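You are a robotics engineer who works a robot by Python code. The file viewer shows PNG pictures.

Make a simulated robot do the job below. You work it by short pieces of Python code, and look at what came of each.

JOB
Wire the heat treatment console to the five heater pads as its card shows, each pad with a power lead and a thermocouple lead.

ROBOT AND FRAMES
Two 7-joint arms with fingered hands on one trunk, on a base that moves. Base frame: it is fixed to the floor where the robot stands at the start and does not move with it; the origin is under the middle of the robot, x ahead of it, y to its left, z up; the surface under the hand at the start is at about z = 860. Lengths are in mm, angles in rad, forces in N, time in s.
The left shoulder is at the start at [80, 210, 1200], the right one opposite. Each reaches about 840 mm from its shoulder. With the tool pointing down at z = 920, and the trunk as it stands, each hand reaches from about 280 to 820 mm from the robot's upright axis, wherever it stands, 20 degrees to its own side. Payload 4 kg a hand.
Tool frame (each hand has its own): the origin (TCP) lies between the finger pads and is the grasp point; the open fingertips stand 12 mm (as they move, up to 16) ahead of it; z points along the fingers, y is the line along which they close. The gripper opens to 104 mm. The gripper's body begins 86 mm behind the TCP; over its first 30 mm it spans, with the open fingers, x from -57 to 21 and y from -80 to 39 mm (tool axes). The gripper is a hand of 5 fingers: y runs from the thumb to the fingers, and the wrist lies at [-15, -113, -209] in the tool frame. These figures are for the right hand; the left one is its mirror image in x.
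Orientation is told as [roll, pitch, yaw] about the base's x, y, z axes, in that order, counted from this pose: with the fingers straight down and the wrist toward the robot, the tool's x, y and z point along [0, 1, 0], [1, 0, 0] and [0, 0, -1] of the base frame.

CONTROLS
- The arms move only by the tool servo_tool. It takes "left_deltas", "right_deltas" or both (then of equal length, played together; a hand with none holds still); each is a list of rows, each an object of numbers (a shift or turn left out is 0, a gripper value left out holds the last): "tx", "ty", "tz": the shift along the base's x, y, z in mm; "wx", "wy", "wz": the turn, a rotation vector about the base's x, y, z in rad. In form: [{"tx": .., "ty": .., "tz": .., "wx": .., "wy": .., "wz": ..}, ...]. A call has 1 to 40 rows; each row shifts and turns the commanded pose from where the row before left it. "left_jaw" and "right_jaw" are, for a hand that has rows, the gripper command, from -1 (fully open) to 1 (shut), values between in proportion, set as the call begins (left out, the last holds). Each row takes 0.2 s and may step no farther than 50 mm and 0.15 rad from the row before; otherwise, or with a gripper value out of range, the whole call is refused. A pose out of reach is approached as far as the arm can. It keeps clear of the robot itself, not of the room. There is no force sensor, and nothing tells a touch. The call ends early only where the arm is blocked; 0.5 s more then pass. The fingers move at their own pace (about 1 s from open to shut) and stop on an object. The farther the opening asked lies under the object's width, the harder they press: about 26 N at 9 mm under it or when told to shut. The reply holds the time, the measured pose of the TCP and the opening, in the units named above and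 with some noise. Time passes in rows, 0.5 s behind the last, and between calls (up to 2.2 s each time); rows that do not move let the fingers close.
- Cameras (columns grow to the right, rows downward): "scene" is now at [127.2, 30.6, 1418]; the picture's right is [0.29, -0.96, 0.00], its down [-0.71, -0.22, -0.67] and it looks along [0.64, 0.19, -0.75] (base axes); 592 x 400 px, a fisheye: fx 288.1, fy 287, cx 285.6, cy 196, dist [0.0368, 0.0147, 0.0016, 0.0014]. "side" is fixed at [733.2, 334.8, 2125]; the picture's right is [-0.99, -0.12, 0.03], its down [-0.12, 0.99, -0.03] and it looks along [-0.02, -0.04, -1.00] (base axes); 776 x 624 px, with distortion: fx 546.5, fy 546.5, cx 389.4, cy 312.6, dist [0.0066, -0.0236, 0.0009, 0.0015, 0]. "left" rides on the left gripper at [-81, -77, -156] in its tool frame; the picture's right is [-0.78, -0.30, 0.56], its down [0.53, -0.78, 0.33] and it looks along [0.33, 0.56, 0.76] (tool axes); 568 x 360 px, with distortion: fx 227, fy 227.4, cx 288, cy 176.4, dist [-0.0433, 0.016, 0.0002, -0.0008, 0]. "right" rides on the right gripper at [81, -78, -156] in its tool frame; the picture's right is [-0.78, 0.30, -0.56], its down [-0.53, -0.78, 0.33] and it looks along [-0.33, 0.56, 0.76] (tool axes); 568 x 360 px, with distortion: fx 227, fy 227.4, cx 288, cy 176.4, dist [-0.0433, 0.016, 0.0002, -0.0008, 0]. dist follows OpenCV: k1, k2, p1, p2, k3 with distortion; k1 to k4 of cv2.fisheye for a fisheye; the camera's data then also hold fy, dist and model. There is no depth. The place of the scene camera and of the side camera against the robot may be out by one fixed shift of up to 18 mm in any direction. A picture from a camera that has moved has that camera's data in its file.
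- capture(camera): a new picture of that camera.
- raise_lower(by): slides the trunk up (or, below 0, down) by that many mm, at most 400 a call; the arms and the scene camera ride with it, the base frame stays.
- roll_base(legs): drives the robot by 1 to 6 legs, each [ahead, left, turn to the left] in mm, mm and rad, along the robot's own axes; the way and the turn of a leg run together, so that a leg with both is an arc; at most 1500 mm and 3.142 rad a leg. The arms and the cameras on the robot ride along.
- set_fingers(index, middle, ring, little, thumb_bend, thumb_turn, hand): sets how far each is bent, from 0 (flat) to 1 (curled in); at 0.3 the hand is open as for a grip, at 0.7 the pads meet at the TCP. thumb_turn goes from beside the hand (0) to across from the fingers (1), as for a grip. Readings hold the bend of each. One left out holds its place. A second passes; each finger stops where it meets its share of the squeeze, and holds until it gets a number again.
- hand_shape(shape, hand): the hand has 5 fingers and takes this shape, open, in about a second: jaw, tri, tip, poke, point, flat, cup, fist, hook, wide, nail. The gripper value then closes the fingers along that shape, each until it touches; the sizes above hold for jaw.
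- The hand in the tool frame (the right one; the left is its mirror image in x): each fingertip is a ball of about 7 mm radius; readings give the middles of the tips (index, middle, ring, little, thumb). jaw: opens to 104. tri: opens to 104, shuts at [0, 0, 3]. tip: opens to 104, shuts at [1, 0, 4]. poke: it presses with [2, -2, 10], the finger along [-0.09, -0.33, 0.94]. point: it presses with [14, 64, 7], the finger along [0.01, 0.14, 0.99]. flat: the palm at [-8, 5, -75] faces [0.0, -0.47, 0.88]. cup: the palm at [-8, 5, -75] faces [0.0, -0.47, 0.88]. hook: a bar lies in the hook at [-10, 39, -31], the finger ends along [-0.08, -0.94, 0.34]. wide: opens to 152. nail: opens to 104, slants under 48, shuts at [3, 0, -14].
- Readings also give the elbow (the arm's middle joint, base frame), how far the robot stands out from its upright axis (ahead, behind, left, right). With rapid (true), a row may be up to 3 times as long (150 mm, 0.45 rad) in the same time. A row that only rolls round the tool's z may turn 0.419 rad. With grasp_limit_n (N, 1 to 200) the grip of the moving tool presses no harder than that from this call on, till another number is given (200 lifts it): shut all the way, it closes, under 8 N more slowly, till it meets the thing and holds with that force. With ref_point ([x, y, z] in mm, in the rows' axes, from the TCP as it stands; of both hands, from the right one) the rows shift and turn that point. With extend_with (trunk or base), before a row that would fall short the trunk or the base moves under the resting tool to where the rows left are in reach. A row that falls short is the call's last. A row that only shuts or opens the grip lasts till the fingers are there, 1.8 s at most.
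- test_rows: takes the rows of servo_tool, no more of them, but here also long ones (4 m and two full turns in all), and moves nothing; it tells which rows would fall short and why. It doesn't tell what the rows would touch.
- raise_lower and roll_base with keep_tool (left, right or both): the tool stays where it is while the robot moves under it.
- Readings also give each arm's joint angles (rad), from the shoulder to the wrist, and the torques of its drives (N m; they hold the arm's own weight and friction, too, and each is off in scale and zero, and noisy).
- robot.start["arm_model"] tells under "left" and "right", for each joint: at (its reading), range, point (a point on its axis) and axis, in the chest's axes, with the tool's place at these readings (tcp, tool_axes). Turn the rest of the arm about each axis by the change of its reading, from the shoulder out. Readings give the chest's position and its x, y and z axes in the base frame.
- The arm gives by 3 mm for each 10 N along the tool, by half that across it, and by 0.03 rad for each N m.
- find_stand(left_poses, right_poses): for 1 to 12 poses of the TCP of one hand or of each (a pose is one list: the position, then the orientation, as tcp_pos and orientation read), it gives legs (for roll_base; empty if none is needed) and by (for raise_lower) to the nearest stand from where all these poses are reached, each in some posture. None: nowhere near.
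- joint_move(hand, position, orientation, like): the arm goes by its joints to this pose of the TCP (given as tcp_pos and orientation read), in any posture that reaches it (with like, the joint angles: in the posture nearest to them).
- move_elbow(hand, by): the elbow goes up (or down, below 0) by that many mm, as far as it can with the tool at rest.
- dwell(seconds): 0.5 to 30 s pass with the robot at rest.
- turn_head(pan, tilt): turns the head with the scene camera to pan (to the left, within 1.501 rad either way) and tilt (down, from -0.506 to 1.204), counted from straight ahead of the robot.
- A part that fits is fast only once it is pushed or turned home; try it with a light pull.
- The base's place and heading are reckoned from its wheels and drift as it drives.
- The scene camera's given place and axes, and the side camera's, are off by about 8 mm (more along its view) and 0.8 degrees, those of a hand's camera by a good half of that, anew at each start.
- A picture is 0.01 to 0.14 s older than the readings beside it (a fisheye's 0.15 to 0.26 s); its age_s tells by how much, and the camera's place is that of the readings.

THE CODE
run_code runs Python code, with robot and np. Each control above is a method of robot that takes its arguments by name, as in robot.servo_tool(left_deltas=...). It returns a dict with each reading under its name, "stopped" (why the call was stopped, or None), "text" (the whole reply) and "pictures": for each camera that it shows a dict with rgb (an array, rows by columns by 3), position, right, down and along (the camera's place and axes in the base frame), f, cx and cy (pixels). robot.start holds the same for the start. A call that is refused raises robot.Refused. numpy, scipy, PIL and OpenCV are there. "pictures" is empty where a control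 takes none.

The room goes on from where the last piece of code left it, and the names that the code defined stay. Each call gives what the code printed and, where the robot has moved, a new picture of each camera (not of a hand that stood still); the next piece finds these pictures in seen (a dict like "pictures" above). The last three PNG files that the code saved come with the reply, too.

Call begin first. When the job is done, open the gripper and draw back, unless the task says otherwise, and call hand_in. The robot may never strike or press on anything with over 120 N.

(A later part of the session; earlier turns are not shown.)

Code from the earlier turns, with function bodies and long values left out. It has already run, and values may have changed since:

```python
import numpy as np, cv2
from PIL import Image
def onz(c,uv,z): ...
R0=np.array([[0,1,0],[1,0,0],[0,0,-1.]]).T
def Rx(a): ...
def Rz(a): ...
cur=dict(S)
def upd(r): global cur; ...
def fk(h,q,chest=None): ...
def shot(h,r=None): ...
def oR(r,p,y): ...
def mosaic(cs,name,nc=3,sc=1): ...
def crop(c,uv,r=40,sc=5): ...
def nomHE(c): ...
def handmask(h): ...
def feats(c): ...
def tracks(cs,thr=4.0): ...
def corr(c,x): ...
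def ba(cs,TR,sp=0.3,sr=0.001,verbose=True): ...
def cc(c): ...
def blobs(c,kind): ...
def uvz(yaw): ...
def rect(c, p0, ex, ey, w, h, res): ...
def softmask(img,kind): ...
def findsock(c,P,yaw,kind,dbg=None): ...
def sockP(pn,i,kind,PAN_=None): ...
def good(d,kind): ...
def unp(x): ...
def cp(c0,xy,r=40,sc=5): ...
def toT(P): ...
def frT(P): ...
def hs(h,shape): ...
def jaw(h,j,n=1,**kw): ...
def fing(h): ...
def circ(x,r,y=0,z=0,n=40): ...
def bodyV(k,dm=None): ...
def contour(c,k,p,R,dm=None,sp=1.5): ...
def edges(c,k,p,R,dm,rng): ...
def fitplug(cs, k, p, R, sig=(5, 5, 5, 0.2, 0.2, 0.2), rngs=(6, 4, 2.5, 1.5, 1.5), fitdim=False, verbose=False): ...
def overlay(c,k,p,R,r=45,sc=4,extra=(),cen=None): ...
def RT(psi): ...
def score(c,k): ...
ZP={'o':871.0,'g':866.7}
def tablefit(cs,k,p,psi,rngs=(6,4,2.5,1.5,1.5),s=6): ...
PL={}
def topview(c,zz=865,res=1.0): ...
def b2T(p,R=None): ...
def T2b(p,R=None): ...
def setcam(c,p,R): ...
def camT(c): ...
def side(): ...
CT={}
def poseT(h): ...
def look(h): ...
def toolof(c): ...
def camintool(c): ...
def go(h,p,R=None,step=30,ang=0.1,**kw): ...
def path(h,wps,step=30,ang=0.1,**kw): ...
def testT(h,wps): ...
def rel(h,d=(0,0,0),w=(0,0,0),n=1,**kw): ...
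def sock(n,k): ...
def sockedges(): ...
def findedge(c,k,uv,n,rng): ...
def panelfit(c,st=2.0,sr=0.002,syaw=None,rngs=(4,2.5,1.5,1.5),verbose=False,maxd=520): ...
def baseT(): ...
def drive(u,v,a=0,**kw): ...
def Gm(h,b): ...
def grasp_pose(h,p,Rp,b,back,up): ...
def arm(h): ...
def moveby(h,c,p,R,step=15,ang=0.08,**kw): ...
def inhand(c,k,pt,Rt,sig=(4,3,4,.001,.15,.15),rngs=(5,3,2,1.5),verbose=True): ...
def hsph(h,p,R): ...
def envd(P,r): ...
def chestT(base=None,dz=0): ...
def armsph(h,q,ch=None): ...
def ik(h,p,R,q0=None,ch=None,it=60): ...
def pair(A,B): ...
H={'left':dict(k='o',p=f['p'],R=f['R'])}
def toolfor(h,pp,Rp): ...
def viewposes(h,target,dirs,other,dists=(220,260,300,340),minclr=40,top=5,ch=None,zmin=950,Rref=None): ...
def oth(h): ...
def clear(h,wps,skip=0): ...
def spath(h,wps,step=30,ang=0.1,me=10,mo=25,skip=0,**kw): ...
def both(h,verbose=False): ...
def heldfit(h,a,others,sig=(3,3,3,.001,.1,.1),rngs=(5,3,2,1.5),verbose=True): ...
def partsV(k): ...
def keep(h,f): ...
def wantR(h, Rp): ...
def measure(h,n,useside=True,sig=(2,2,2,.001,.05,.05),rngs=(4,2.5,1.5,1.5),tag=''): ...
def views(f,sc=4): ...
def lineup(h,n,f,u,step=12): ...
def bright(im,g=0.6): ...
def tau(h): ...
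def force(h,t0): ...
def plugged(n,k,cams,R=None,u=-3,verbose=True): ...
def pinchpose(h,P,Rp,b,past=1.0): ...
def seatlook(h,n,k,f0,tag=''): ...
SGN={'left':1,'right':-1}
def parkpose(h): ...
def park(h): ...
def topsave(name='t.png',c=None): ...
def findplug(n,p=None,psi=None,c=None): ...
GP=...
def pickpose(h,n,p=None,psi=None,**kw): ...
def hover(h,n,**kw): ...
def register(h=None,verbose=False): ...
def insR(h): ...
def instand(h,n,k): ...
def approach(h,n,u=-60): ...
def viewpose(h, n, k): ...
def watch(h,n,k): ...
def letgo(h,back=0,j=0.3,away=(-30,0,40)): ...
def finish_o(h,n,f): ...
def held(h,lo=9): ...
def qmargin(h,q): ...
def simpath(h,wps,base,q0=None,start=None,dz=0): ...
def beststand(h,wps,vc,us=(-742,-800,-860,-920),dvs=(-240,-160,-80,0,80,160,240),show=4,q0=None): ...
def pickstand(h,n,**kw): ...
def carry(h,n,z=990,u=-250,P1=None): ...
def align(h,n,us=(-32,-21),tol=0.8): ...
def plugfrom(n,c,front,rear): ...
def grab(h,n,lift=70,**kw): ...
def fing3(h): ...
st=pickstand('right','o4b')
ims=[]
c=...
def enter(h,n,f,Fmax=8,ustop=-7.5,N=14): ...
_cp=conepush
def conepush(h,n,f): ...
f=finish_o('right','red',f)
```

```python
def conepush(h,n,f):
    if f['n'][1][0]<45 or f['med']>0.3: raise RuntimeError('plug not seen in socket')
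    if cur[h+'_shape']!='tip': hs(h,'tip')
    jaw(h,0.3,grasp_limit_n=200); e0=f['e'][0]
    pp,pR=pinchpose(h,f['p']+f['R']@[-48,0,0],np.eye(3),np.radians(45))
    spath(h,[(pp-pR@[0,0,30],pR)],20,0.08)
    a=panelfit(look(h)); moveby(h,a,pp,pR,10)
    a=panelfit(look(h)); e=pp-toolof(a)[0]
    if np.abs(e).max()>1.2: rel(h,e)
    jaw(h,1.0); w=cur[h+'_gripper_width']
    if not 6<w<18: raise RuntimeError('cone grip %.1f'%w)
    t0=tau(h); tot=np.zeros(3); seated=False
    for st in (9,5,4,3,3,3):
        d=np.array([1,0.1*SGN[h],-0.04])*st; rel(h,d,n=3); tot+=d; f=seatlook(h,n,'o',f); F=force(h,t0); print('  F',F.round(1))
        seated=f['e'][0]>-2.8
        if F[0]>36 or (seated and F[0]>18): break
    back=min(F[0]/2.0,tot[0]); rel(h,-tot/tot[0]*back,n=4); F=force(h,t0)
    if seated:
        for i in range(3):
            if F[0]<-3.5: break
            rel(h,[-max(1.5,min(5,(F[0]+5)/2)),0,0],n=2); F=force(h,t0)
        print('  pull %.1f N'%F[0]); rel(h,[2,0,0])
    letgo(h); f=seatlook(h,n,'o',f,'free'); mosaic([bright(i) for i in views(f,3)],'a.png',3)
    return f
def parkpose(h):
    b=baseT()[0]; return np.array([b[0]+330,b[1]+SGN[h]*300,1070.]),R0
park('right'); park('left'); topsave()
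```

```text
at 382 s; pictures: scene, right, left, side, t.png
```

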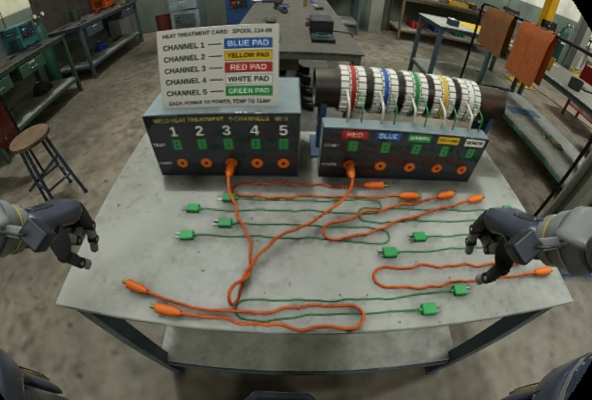

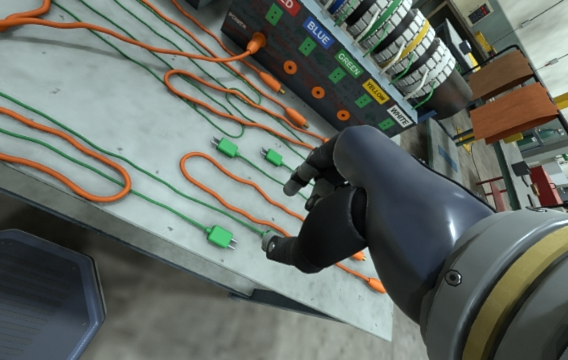

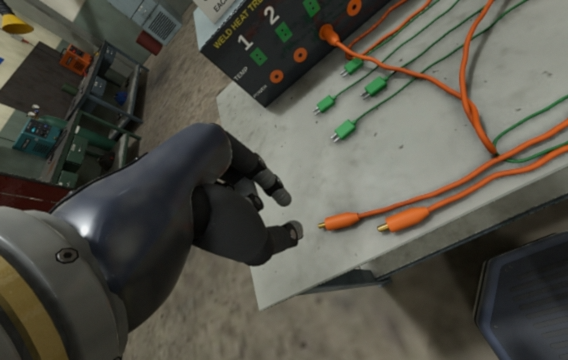

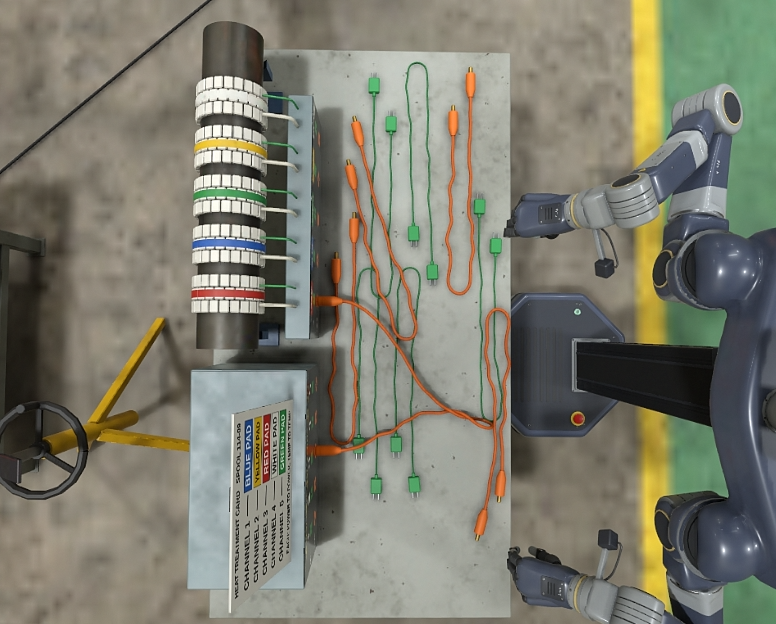

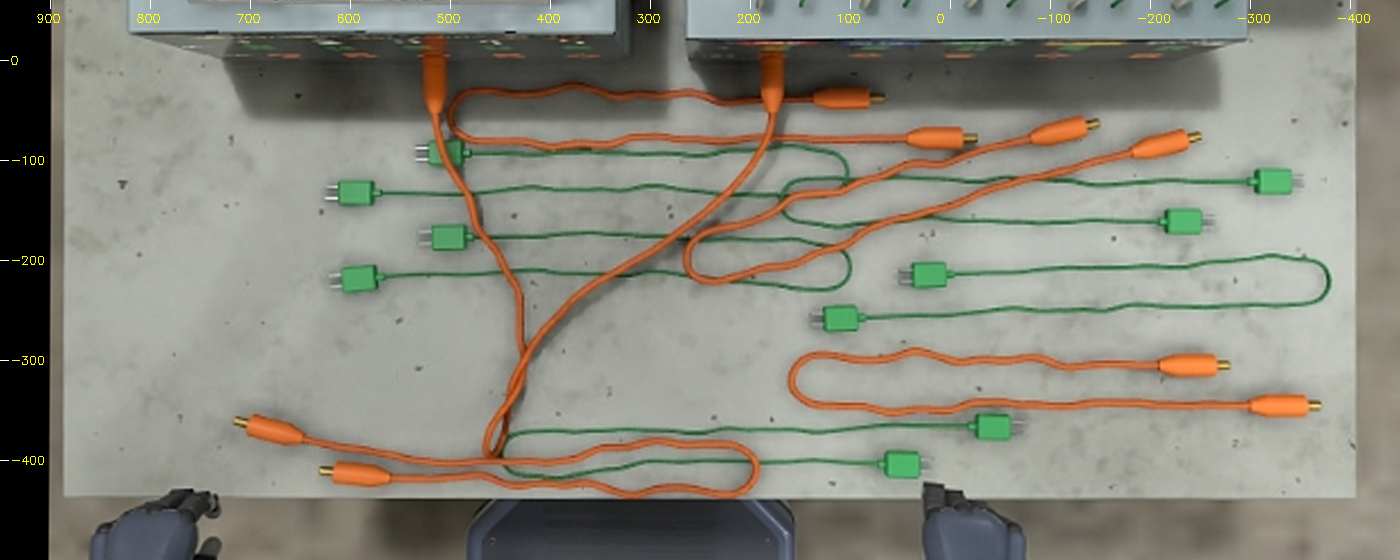

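```python
for h in('right','left'):
  for b in (45,55):
    G=Gm(h,np.radians(b)); Rp=Rx(SGN[h]*np.pi/2); R=Rp@G.T; P=sock(3,'g')+[-24,0,0]; R1=G.T
    print(h,b,'wrist',(R@[15*SGN[h],-113,-209]).round(),'cam',(R@CT[h][0]).round())
    for dv in (-250,-175,-100,0,100,200,300,400,500):
        base=(-742,506.5-SGN[h]*dv)
        m,q,me=simpath(h,[(P+[-230,0,30],R1),(P+[-200,0,30],R),(P,R)],base)
        print('  ',dv,round(m,2),None if q is None else q.round(2),round(me))
Sp=hsph('left',P,R); print(envd(*Sp).round()); print((Sp[0]-sock(3,'g')).round()[:16])
```

```text
right 45 wrist [-137.  158.  113.] cam [-166.   57.   81.]
   -250 -1 None 0
   -175 -1 None 0
   -100 -1 None 0
   0 -1 None 0
   100 -0.04 [-0.35  1.46 -2.12  0.35  1.09 -1.29 -1.42] 161
   200 0.23 [ 0.    1.52 -2.07  0.74  0.94 -1.28 -1.33] 160
   300 0.34 [ 0.29  1.49 -1.93  0.91  0.75 -1.23 -1.41] 162
   400 0.32 [ 0.52  1.42 -1.78  0.93  0.6  -1.13 -1.58] 167
   500 0.41 [ 0.67  1.32 -1.56  0.83  0.48 -0.99 -1.84] 171
right 55 wrist [-163.  132.  113.] cam [-174.   27.   81.]
   -250 -1 None 0
   -175 -1 None 0
   -100 -1 None 0
   0 -1 None 0
   100 0.09 [-0.18  1.55 -2.18  0.7   1.05 -1.21 -1.34] 182
   200 0.16 [ 0.12  1.58 -2.11  0.96  0.89 -1.17 -1.33] 182
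   300 0.23 [ 0.43  1.48 -1.89  1.08  0.65 -1.14 -1.49] 186
   400 0.24 [ 0.66  1.32 -1.62  1.07  0.46 -1.05 -1.77] 192
   500 0.37 [ 0.79  1.24 -1.43  0.94  0.44 -0.89 -2.08] 190
left 45 wrist [-137. -158.  113.] cam [-163.  -49.   82.]
   -250 -1 None 0
   -175 -1 None 0
   -100 -1 None 0
   0 -1 None 0
   100 0.01 [-0.3   1.45 -2.05  0.4   1.01 -1.31 -1.4 ] 160
   200 0.23 [ 0.04  1.5  -1.99  0.77  0.86 -1.3  -1.35] 160
   300 0.32 [ 0.32  1.46 -1.86  0.92  0.68 -1.25 -1.43] 162
   400 0.31 [ 0.55  1.38 -1.71  0.94  0.54 -1.14 -1.61] 167
   500 0.42 [ 0.69  1.29 -1.49  0.83  0.44 -0.99 -1.87] 171
left 55 wrist [-163. -132.  113.] cam [-169.  -20.   82.]
   -250 -1 None 0
   -175 -1 None 0
   -100 -1 None 0
   0 -0.27 [-0.57  1.41 -2.2   0.11  1.22 -1.2  -1.56] 186
   100 0.09 [-0.13  1.52 -2.06  0.73  0.93 -1.25 -1.36] 181
   200 0.17 [ 0.18  1.52 -1.98  0.98  0.77 -1.21 -1.37] 182
   300 0.22 [ 0.47  1.43 -1.8   1.09  0.57 -1.16 -1.54] 186
   400 0.24 [ 0.68  1.28 -1.55  1.08  0.41 -1.06 -1.82] 192
   500 0.37 [ 0.8   1.21 -1.37  0.94  0.41 -0.89 -2.12] 185
[ 13.  13.  36.  25.  53.  44.  76.  70.  58.  54.  31.  28.  41.  25.  39.  58.  58.  75.  97. 122. 133. 167. 161.]
[[-22.   2. -18.]
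 [-22.   2.  20.]
 [-46.  -4. -25.]
 [-35. -19. -25.]
 [-65. -19. -35.]
 [-56. -33. -35.]
 [-95. -38. -25.]
 [-84. -54. -25.]
 [-72. -70. -22.]
 [-67. -86. -18.]
 [-43. -46. -25.]
 [-39. -62. -18.]
 [-51. -66.   5.]
 [-36.  -9.  25.]
 [-53. -20.  40.]
 [-80. -33.  45.]]
at 382 s; pictures: none, as the robot has not moved
```

```python
GOFF=300
GP['g']=dict(shape='tip',b=np.radians(45),back=21.5,up=2.8,jaw=0.22,N=12)
def openup(h,j):
    jaw(h,j,2,grasp_limit_n=200); want=(1-j)*49
    for i in range(3):
        if cur[h+'_gripper_width']>want-5: break
        jaw(h,j-0.08*(i+1),2)
def place(h,p,psi,z=925,j=None,via=()):
    k=H[h]['k']; n=H[h]['n']; psi=np.radians(psi)
    P,R=toolfor(h,np.array([p[0],p[1],ZP[k]+1.0]),Rz(psi)); up=P.copy(); up[2]=z
    spath(h,list(via)+[(up,R),(P+[0,0,12],R)],20,0.09,me=0); held(h)
    c=look(h); moveby(h,c,P,R,6)
    openup(h,GP[k]['jaw']-0.1 if j is None else j); rel(h,[0,0,20],n=3); rel(h,[0,0,40],n=2)
    PL[n]['T']=(np.array([p[0],p[1],ZP[k]]),psi)
    c=look(h); g=tablefit([c],k,PL[n]['T'][0],psi,(8,6,4,2.5,1.5),8); PL[n]['T']=(g['p'],g['psi']); print(n,'placed',g['p'].round(1),'%.0f'%np.degrees(g['psi']),g['n'],'%.2f'%g['med'])
    return c
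s_=side()
for n in('g4a','g4b','g5a','g5b'): findplug(n,c=s_)
h='left'; gp,gR=pickpose(h,'g5b'); gp2,_=pickpose(h,'g5b',np.array([-300,830,867.])); gp3,_=pickpose(h,'g4b')
st=beststand(h,[(gp+[0,0,110],gR),(gp,gR),(gp2,gR),(gp3,gR)],330)
drive(*st); register('left'); hover(h,'g5b'); grab(h,'g5b',50)
c=place(h,(-295,820),100)
```

```text
g4a at [-93.6 520.7 866.7] psi 92 [(28, 34)] 0.14
g4b at [-132.7  610.4  866.7] psi 90 [(32, 35)] 0.09
g5a at [-177.6  517.1  866.7] psi 90 [(32, 34)] 0.21
g5b at [-220.3  606.8  866.7] psi 95 [(33, 35)] 0.17
  stand -800 250 margin 0.47 [ 0.44  1.32 -1.85  0.92  0.49 -1.2   0.75]
  stand -800 170 margin 0.51 [ 0.6   1.28 -1.78  0.9   0.41 -1.07  0.62]
  stand -742 250 margin 0.37 [ 0.6   1.34 -1.93  1.24  0.44 -1.33  0.87]
  stand -800 330 margin 0.36 [ 0.25  1.34 -1.9   0.87  0.58 -1.29  0.84]
base (array([-799.618,  242.224]), np.float64(-0.002209172581047192))
registered left [ 0.8 -0.7] 3.0 269
left q [0.717, 1.384, -1.827, 1.473, 0.429, -1.478, 0.813] elbow [-509.  662. 1153.] wrist [-322.  438. 1077.] tcp [-219.1  587.1  915.7]
  own view [-220.8  605.1  866.7] 92.9 [(71, 76)] 0.19
  own view [-219.8  605.2  866.7] 94.2 [(70, 75)] 0.22
  tcp off [0.3 0.9 0.6] in hand [12.1 -0.5 17. ]
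   tip 19.1 [1.3, 19.4, 4.5]  [1.4, -17.2, 3.1]
   tip 20.2 [0.3, 18.6, 4.8]  [0.7, -17.2, 2.3]
g5b placed [-292.6  821.1  866.7] 98 [(70, 74)] 0.14
at 405 s; pictures: scene, right, left, side, a.png
```

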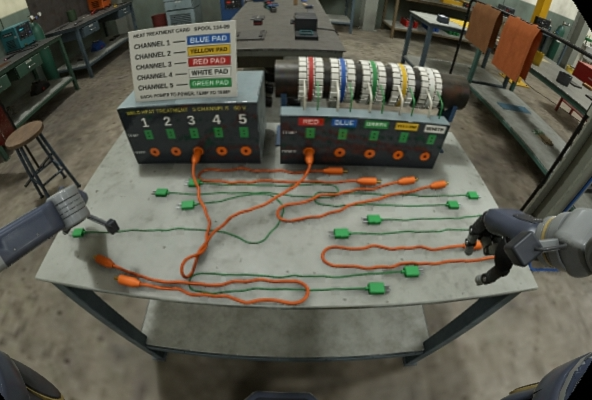

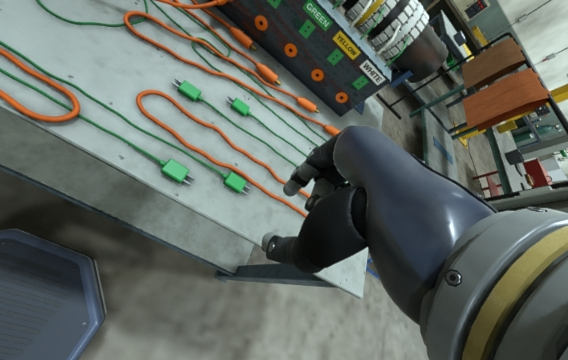

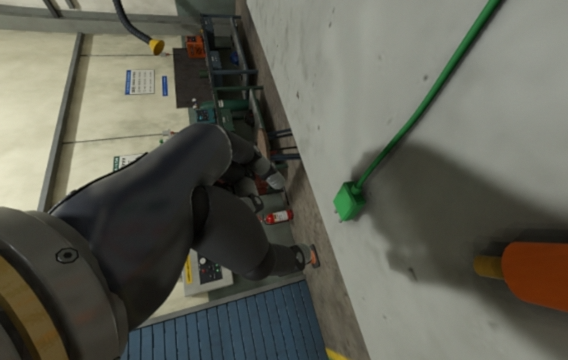

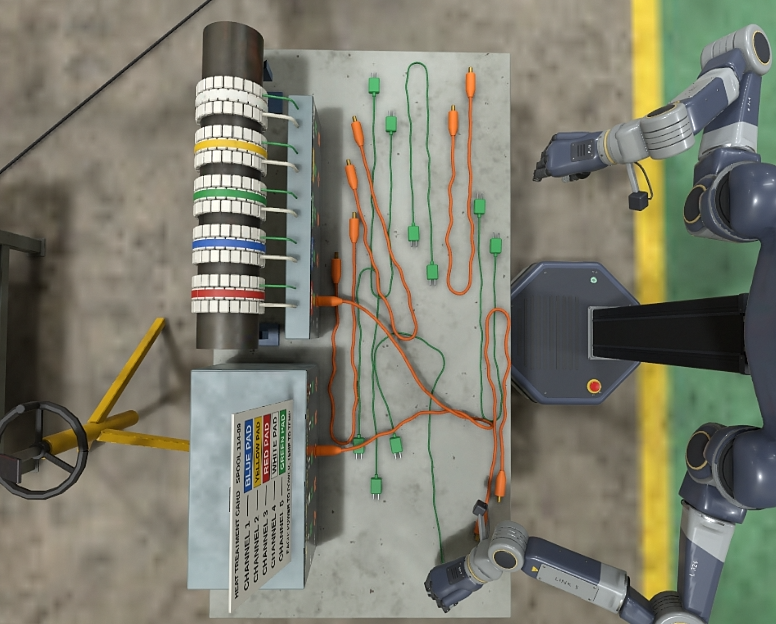

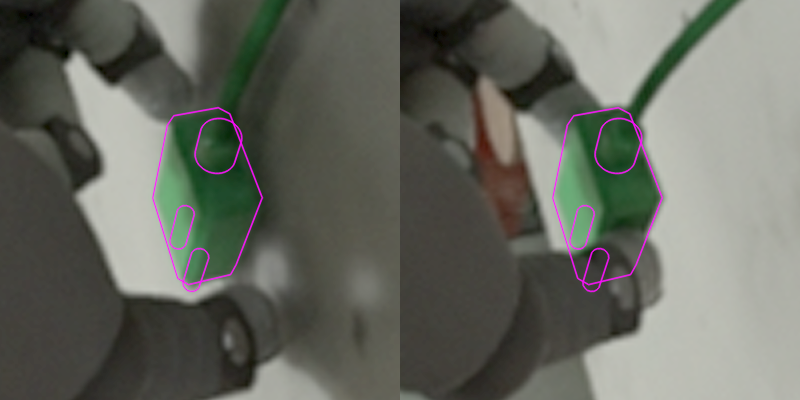

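```python
h='left'
rel(h,[0,0,50],n=2)
hover(h,'g5a'); grab(h,'g5a',40); c=place(h,(-240,765),92,z=910)
rel(h,[0,0,50],n=2)
hover(h,'g4b'); grab(h,'g4b',40); c=place(h,(-185,835),92,z=910)
park(h); topsave()
```

```text
left q [0.438, 1.363, -1.772, 1.286, 0.45, -1.484, 0.787] elbow [-462.  597. 1146.] wrist [-293.  356. 1074.] tcp [-176.5  494.3  915.3]
  own view [-180.2  518.8  866.7] 99.1 [(74, 76)] 0.13
  own view [-180.9  515.9  866.7] 99.9 [(47, 77)] 0.09
  tcp off [0.9 0.7 0.3] in hand [12.7 -1.3 17. ]
   tip 26.1 [0.6, 20.0, 5.2]  [0.9, -21.5, 3.7]
   tip 17.9 [-0.5, 15.2, 3.8]  [0.0, -21.0, 2.9]
g5a placed [-241.   766.3  866.7] 90 [(70, 75)] 0.19
left q [0.562, 1.44, -1.834, 1.133, 0.536, -1.225, 0.67] elbow [-478.  630. 1159.] wrist [-250.  451. 1074.] tcp [-133.6  589.2  915.1]
  own view [-131.3  609.8  866.7] 86.6 [(70, 74)] 0.18
  own view [-133.9  608.8  866.7] 87.4 [(72, 77)] 0.20
  tcp off [-0.7 -2.2  1.8] in hand [13.4 -0.7 20. ]
   tip 18.6 [0.5, 17.3, 5.0]  [-0.8, -19.3, 3.6]
   tip 20.7 [1.4, 15.2, 3.7]  [-0.8, -19.3, 3.6]
path err left [-3.997  0.792  0.125] [-0.001 -0.007 -0.002]
g4b placed [-185.8  817.2  866.7] 92 [(74, 81)] 0.12
at 447 s; pictures: scene, left, side, a.png, t.png
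```

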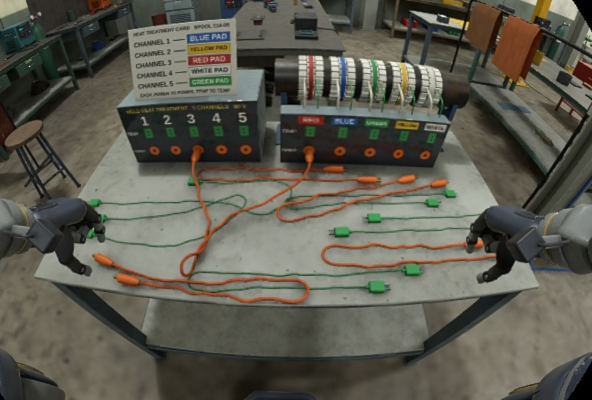

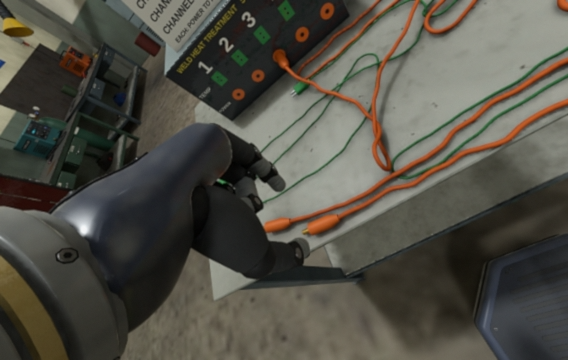

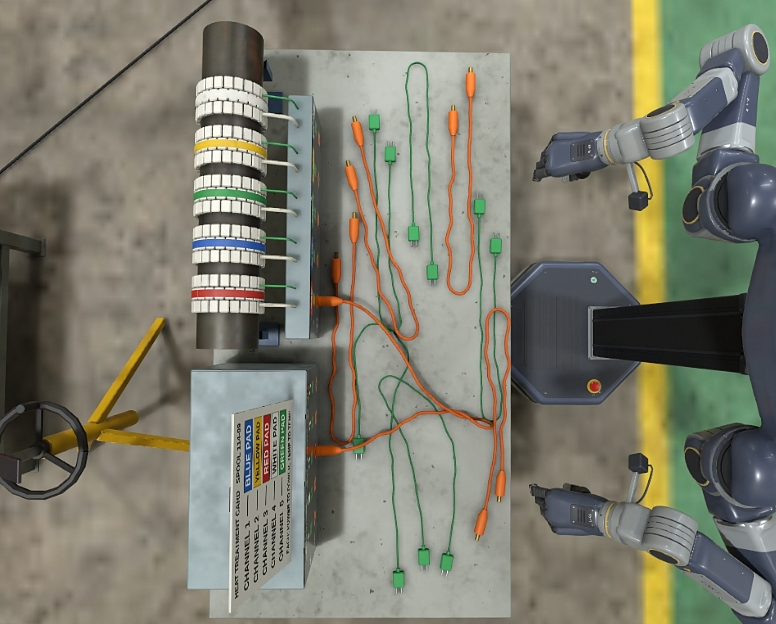

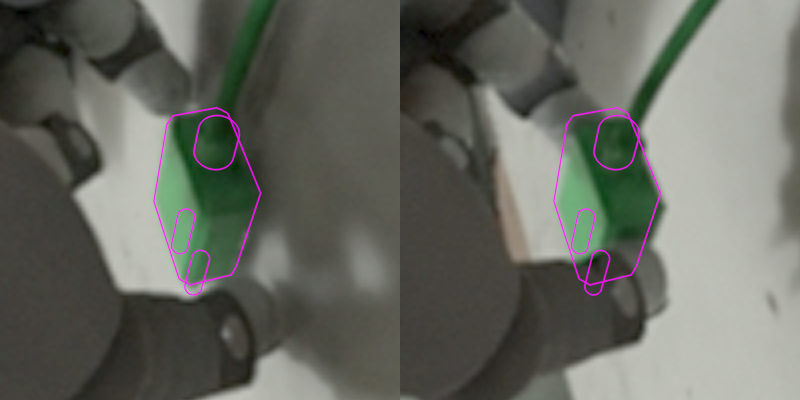

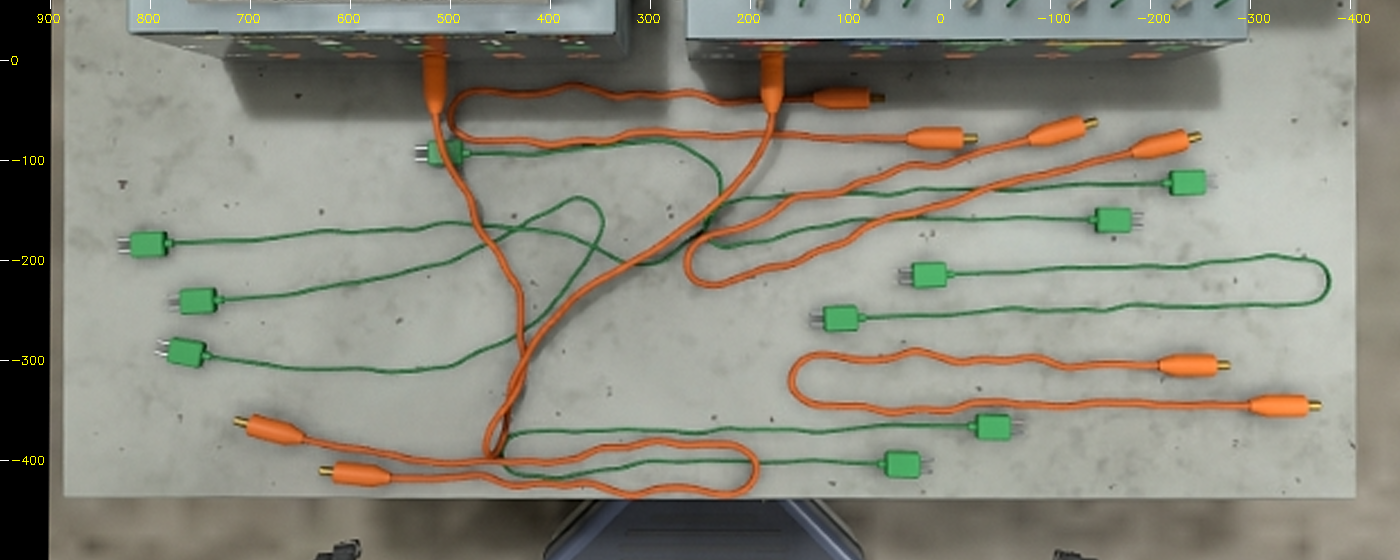

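```python
def inspect(h,P,dz=45,span=(240,180),res=0.25,name='a.png',zz=864):
    # hand upright, target in the free half of its picture
    tp=np.array([P[0]+25,P[1]+SGN[h]*125,865+dz]); 
    if cur[h+'_shape']!='tip': hs(h,'tip')
    if cur[h+'_gripper_width']>25: jaw(h,0.7)
    spath(h,[(tp+[0,0,70],R0),(tp,R0)],35,0.12)
    c=look(h); im=rect(c,np.array([P[0],P[1],zz*1.0]),np.array([0,-1.,0]),np.array([-1.,0,0]),span[0],span[1],res)[0]
    Image.fromarray(bright(im,0.7)).save(name); return c
c=inspect('right',(-160,250),dz=50)
```

```text
at 452 s; pictures: scene, right, side, a.png
```

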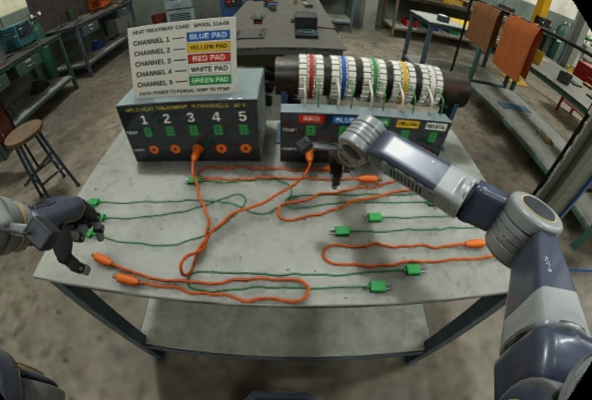

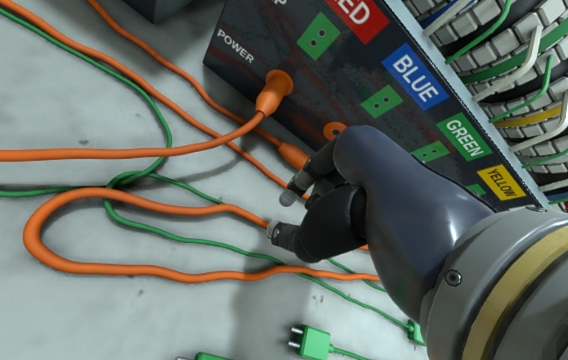

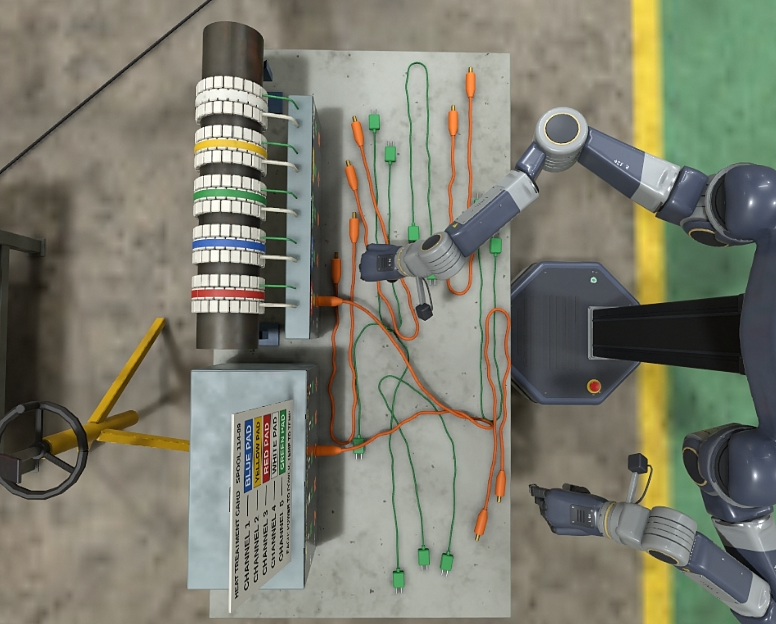

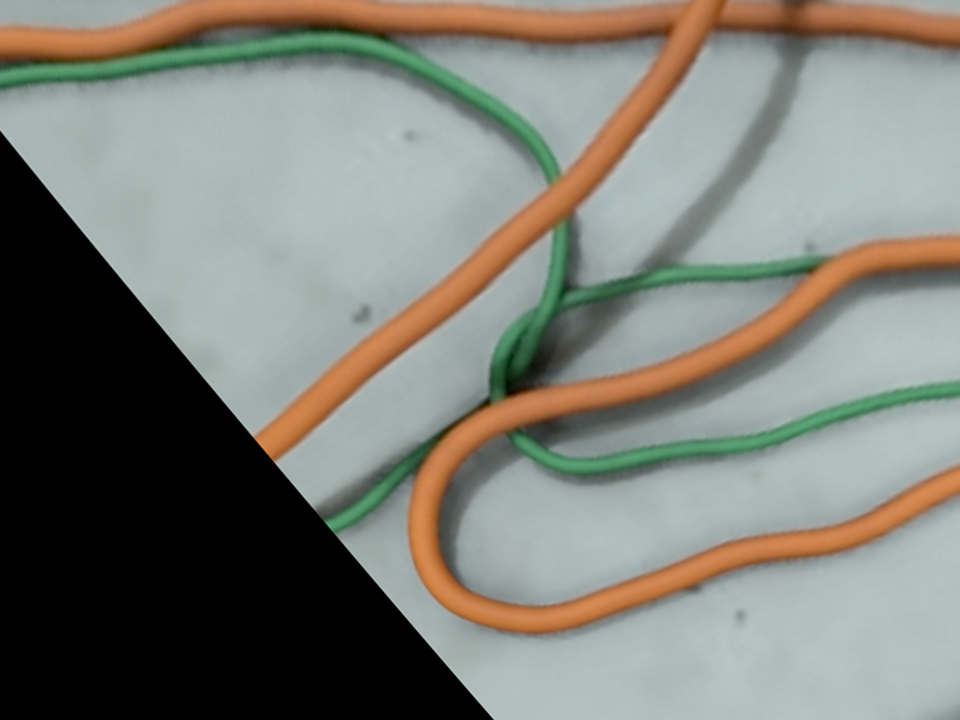

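```python
def fetch(h,n,p=None,psi=None,lift=70,**kw):
    park('left'); park('right'); findplug(n,p,psi); st=pickstand(h,n,**kw)
    if np.linalg.norm(np.array(st)-baseT()[0])>25: drive(*st); register(h)
    hover(h,n,**kw); grab(h,n,lift,**kw)
def bring(h,n,z=1010,u=-180,P1=None):
    carry(h,n,z,u,P1); watch(oth(h),n,H[h]['k']); approach(h,n); return align(h,n)
fetch('right','o2b')
```

```text
o2b at [ -66.  -129.8  871. ] psi -75 [(41, 43)] 0.06
  stand -742 157 margin 0.66 [ 0.6   1.31 -1.68  1.16  0.65 -0.94  0.47]
  stand -742 77 margin 0.62 [ 0.41  1.35 -1.73  1.12  0.66 -1.02  0.64]
base (array([-748.434,  162.664]), np.float64(-0.007216049256058343))
registered right [-0.  -1.6] 0.2 199
right q [0.642, 1.37, -1.614, 1.244, 0.703, -1.03, 0.419] elbow [-439. -243. 1143.] wrist [-208.  -56. 1113.] tcp [ -74.9 -103.8  919.6]
  own view [ -64.2 -131.4  871. ] -74.9 [(86, 90)] 0.05
  own view [ -64.7 -131.7  871. ] -75.3 [(86, 95)] 0.13
  tcp off [ 0.2 -0.5  2.2] in hand [-22.8   0.2  18. ]
   tri 15.1 [8.8, 14.6, 5.1] [-9.1, 14.7, 4.3] [0.2, -16.9, 2.9]
   tri 15.6 [8.8, 14.6, 5.1] [-7.7, 13.5, 2.8] [0.8, -15.5, 2.9]
at 471 s; pictures: scene, right, left, side, a.png
```

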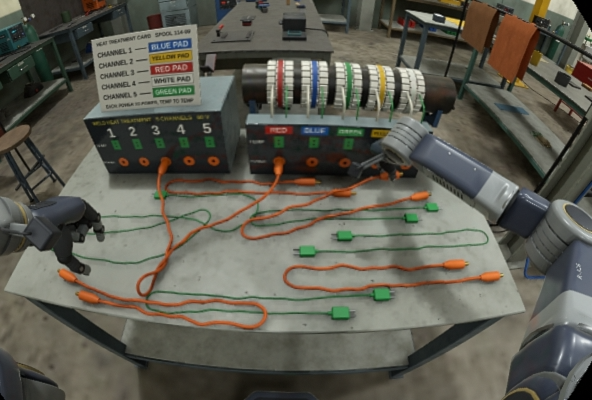

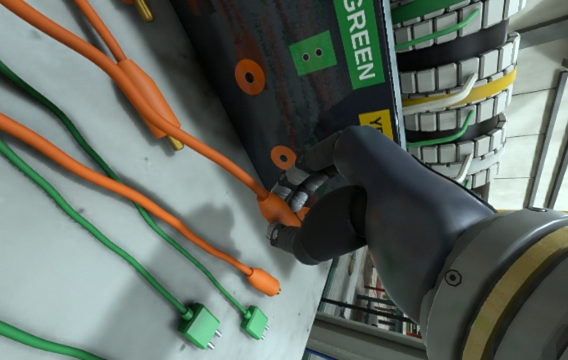

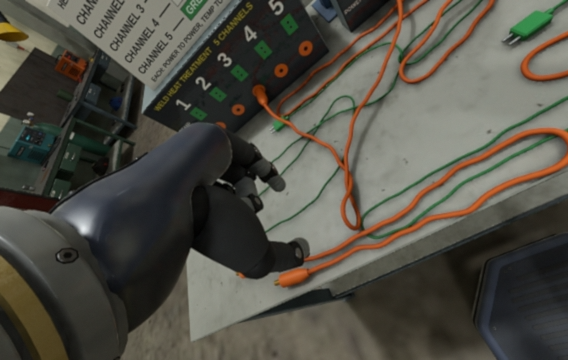

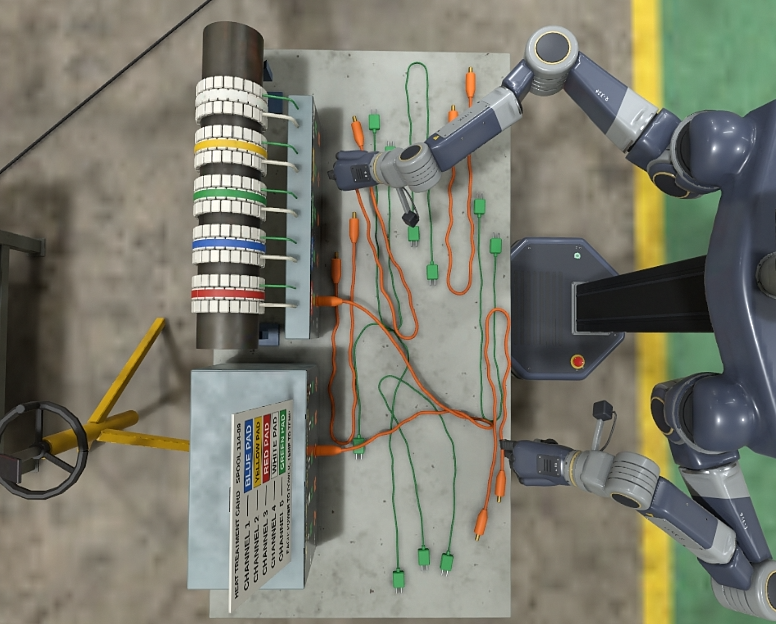

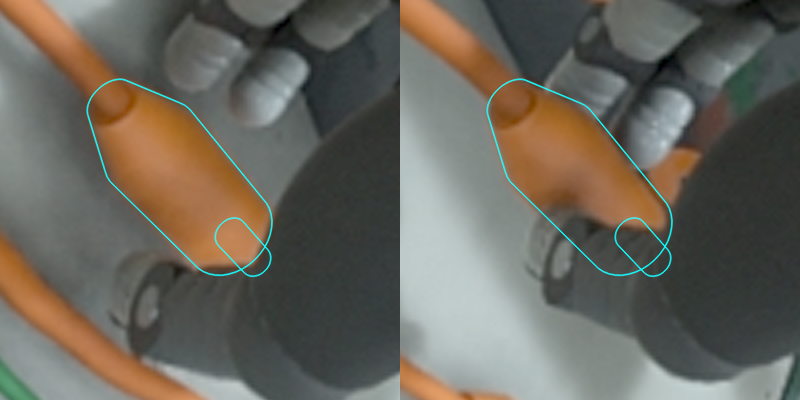

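```python
def okalign(f): 
    if np.hypot(*f['tip'][1:])>1.3 or np.abs(f['w']).max()>0.07 or f['med']>0.3 or f['n'][1][0]<20: raise RuntimeError('alignment doubtful')
f=bring('right',4); okalign(f); f=finish_o('right',4,f)
```

```text
tri 14.8 [0.63, 0.65, 1.0, 1.0, 0.64, 1.0] [[8.3, 15.4, 4.3], [-8.5, 12.8, 4.2], [-24.7, -4.0, -64.6], [-37.0, -5.0, -71.3], [0.8, -15.5, 2.9]]
base (array([-738.203,  616.631]), np.float64(-0.009981395741903917))
panelfit: nothing
register failed
tri 15.3 [0.64, 0.65, 1.0, 1.0, 0.63, 1.0] [[8.5, 15.6, 2.7], [-8.8, 14.3, 4.3], [-24.7, -4.0, -64.6], [-37.0, -5.0, -71.3], [0.8, -15.5, 2.9]]
right q [0.675, 1.239, -1.349, 1.037, 1.747, -1.012, -1.573] elbow [-457.  213. 1096.] wrist [-175.  322. 1109.] tcp [-89.8 437.4 916.5]
 face [-58.    1.6  -4.2] tip [-43.1   2.4  -6. ] ang [0.  6.6 3.1] in hand [-21.1   1.4  21.9] [-0.83   0.061  0.554] tcp [-86.8 434.8 915.3] [(58, 89), (36, 93), (17, 44)] 0.12 w 15.9
 face [-31.7   0.3  -0.4] tip [-16.7   0.5  -0.7] ang [-0.   1.1  0.9] in hand [-20.4   2.   22.1] [-0.82   0.075  0.568] tcp [-61.  434.5 916.4] [(53, 88), (33, 101), (20, 45)] 0.18 w 15.9
 face [-20.8   0.2   0.2] tip [-5.8 -0.   0.4] ang [ 0.  -0.5 -1. ] in hand [-20.5   1.6  21.8] [-0.823  0.062  0.565] tcp [-50.1 435.4 916.1] [(56, 89), (31, 105), (22, 45)] 0.15 w 16.3
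 face [-13.    0.2   0. ] tip [2.  0.2 0.5] ang [ 0.  -1.6  0.2] in hand [-20.8   2.5  21.7] [-0.833  0.082  0.548] tcp [-42.5 434.5 915.6] [(58, 89), (25, 107), (20, 45)] 0.17 w 16.9
  F [ 1.9  0.2 -1.7]
 face [-11.1   0.6  -0.1] tip [3.9 0.5 0.2] ang [ 0.  -1.3 -0.6] in hand [-19.5   2.2  21.1] [-0.832  0.068  0.551] tcp [-39.3 435.1 915.8] [(57, 90), (23, 108), (19, 45)] 0.17 w 15.7
  F [ 7.4  0.3 -1.8]
 face [-7.1  0.6  0. ] tip [7.9 0.3 0.6] ang [ 0.  -2.1 -0.9] in hand [-20.    2.   21.1] [-0.841  0.061  0.538] tcp [-35.6 435.2 915.6] [(55, 90), (11, 109), (20, 45)] 0.19 w 15.5
  F [ 7.9  0.3 -3.1]
let go face [-7.1 -0.5 -0.5] axis [0.4 0.8] tcp [-77.5 434.6 958.1] [(49, 72), (80, 109), (39, 45)] 0.10 w 38.0
 face [-5.9 -0.2 -0.7] axis [-1.4  1. ] tcp [-54.1 434.3 911.2] [(21, 78), (66, 109), (40, 45)] 0.12 w 11.4
  F [15.1 -0.4  0.4]
 face [-5.1 -0.2 -1. ] axis [-1.8  1.8] tcp [-52.4 434.7 910.7] [(22, 80), (68, 110), (35, 45)] 0.12 w 12.0
  F [24.  -0.5  0.3]
 face [-1.  -0.5 -0.7] axis [-1.6  1.2] tcp [-48.4 434.5 911.4] [(21, 79), (63, 111), (35, 45)] 0.14 w 12.0
  F [24.4  0.4 -1.9]
  pull -5.8 N
free face [-0.2 -1.  -0.9] axis [-1.2  0.4] tcp [-83.7 432.8 949.3] [(44, 66), (77, 111), (35, 45)] 0.11 w 38.4
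{(3, 'o'): 'o4', ('red', 'o'): 'o4b', (4, 'o'): 'o2b'}
at 512 s; pictures: scene, right, left, side, a.png
```

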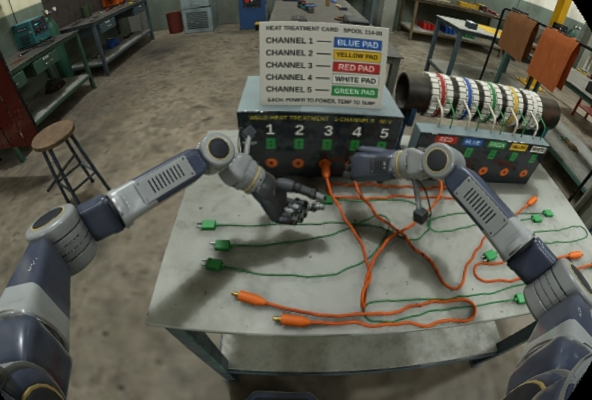

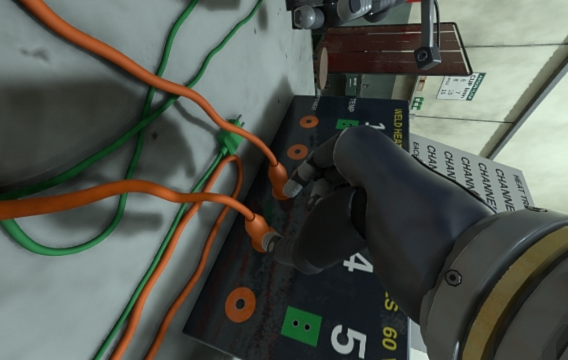

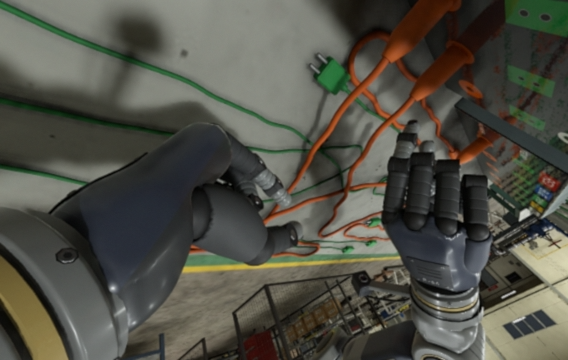

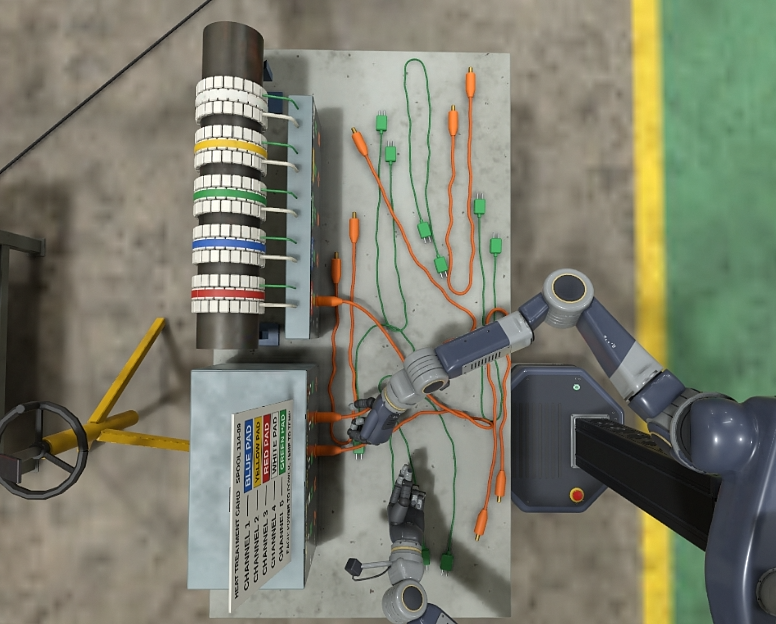

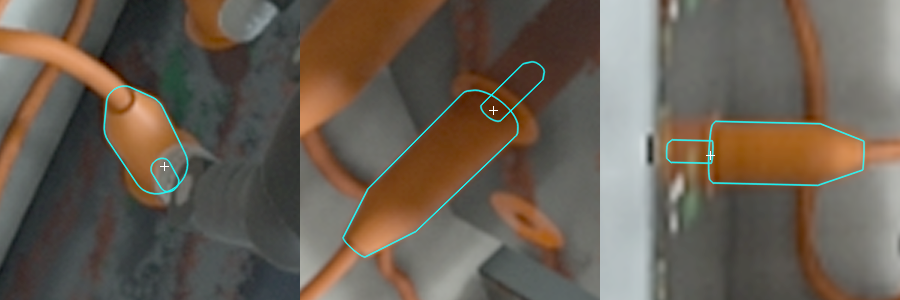

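```python
def approach(h,n,u=-60):
    k=H[h]['k']; p,R=toolfor(h,sock(n,k)+[u-50,0,40 if k=='o' else 20],insR(h))
    spath(h,[(p,R)],20,0.08); register(oth(h)); p,R=toolfor(h,sock(n,k)+[u,0,0],insR(h)); spath(h,[(p,R)],20,0.08); arm(h)
register('right'); park('right'); park('left'); topsave()
```

```text
registered right [ 2.4 -2.7] 2.9 183
at 520 s; pictures: scene, right, left, side, t.png
```

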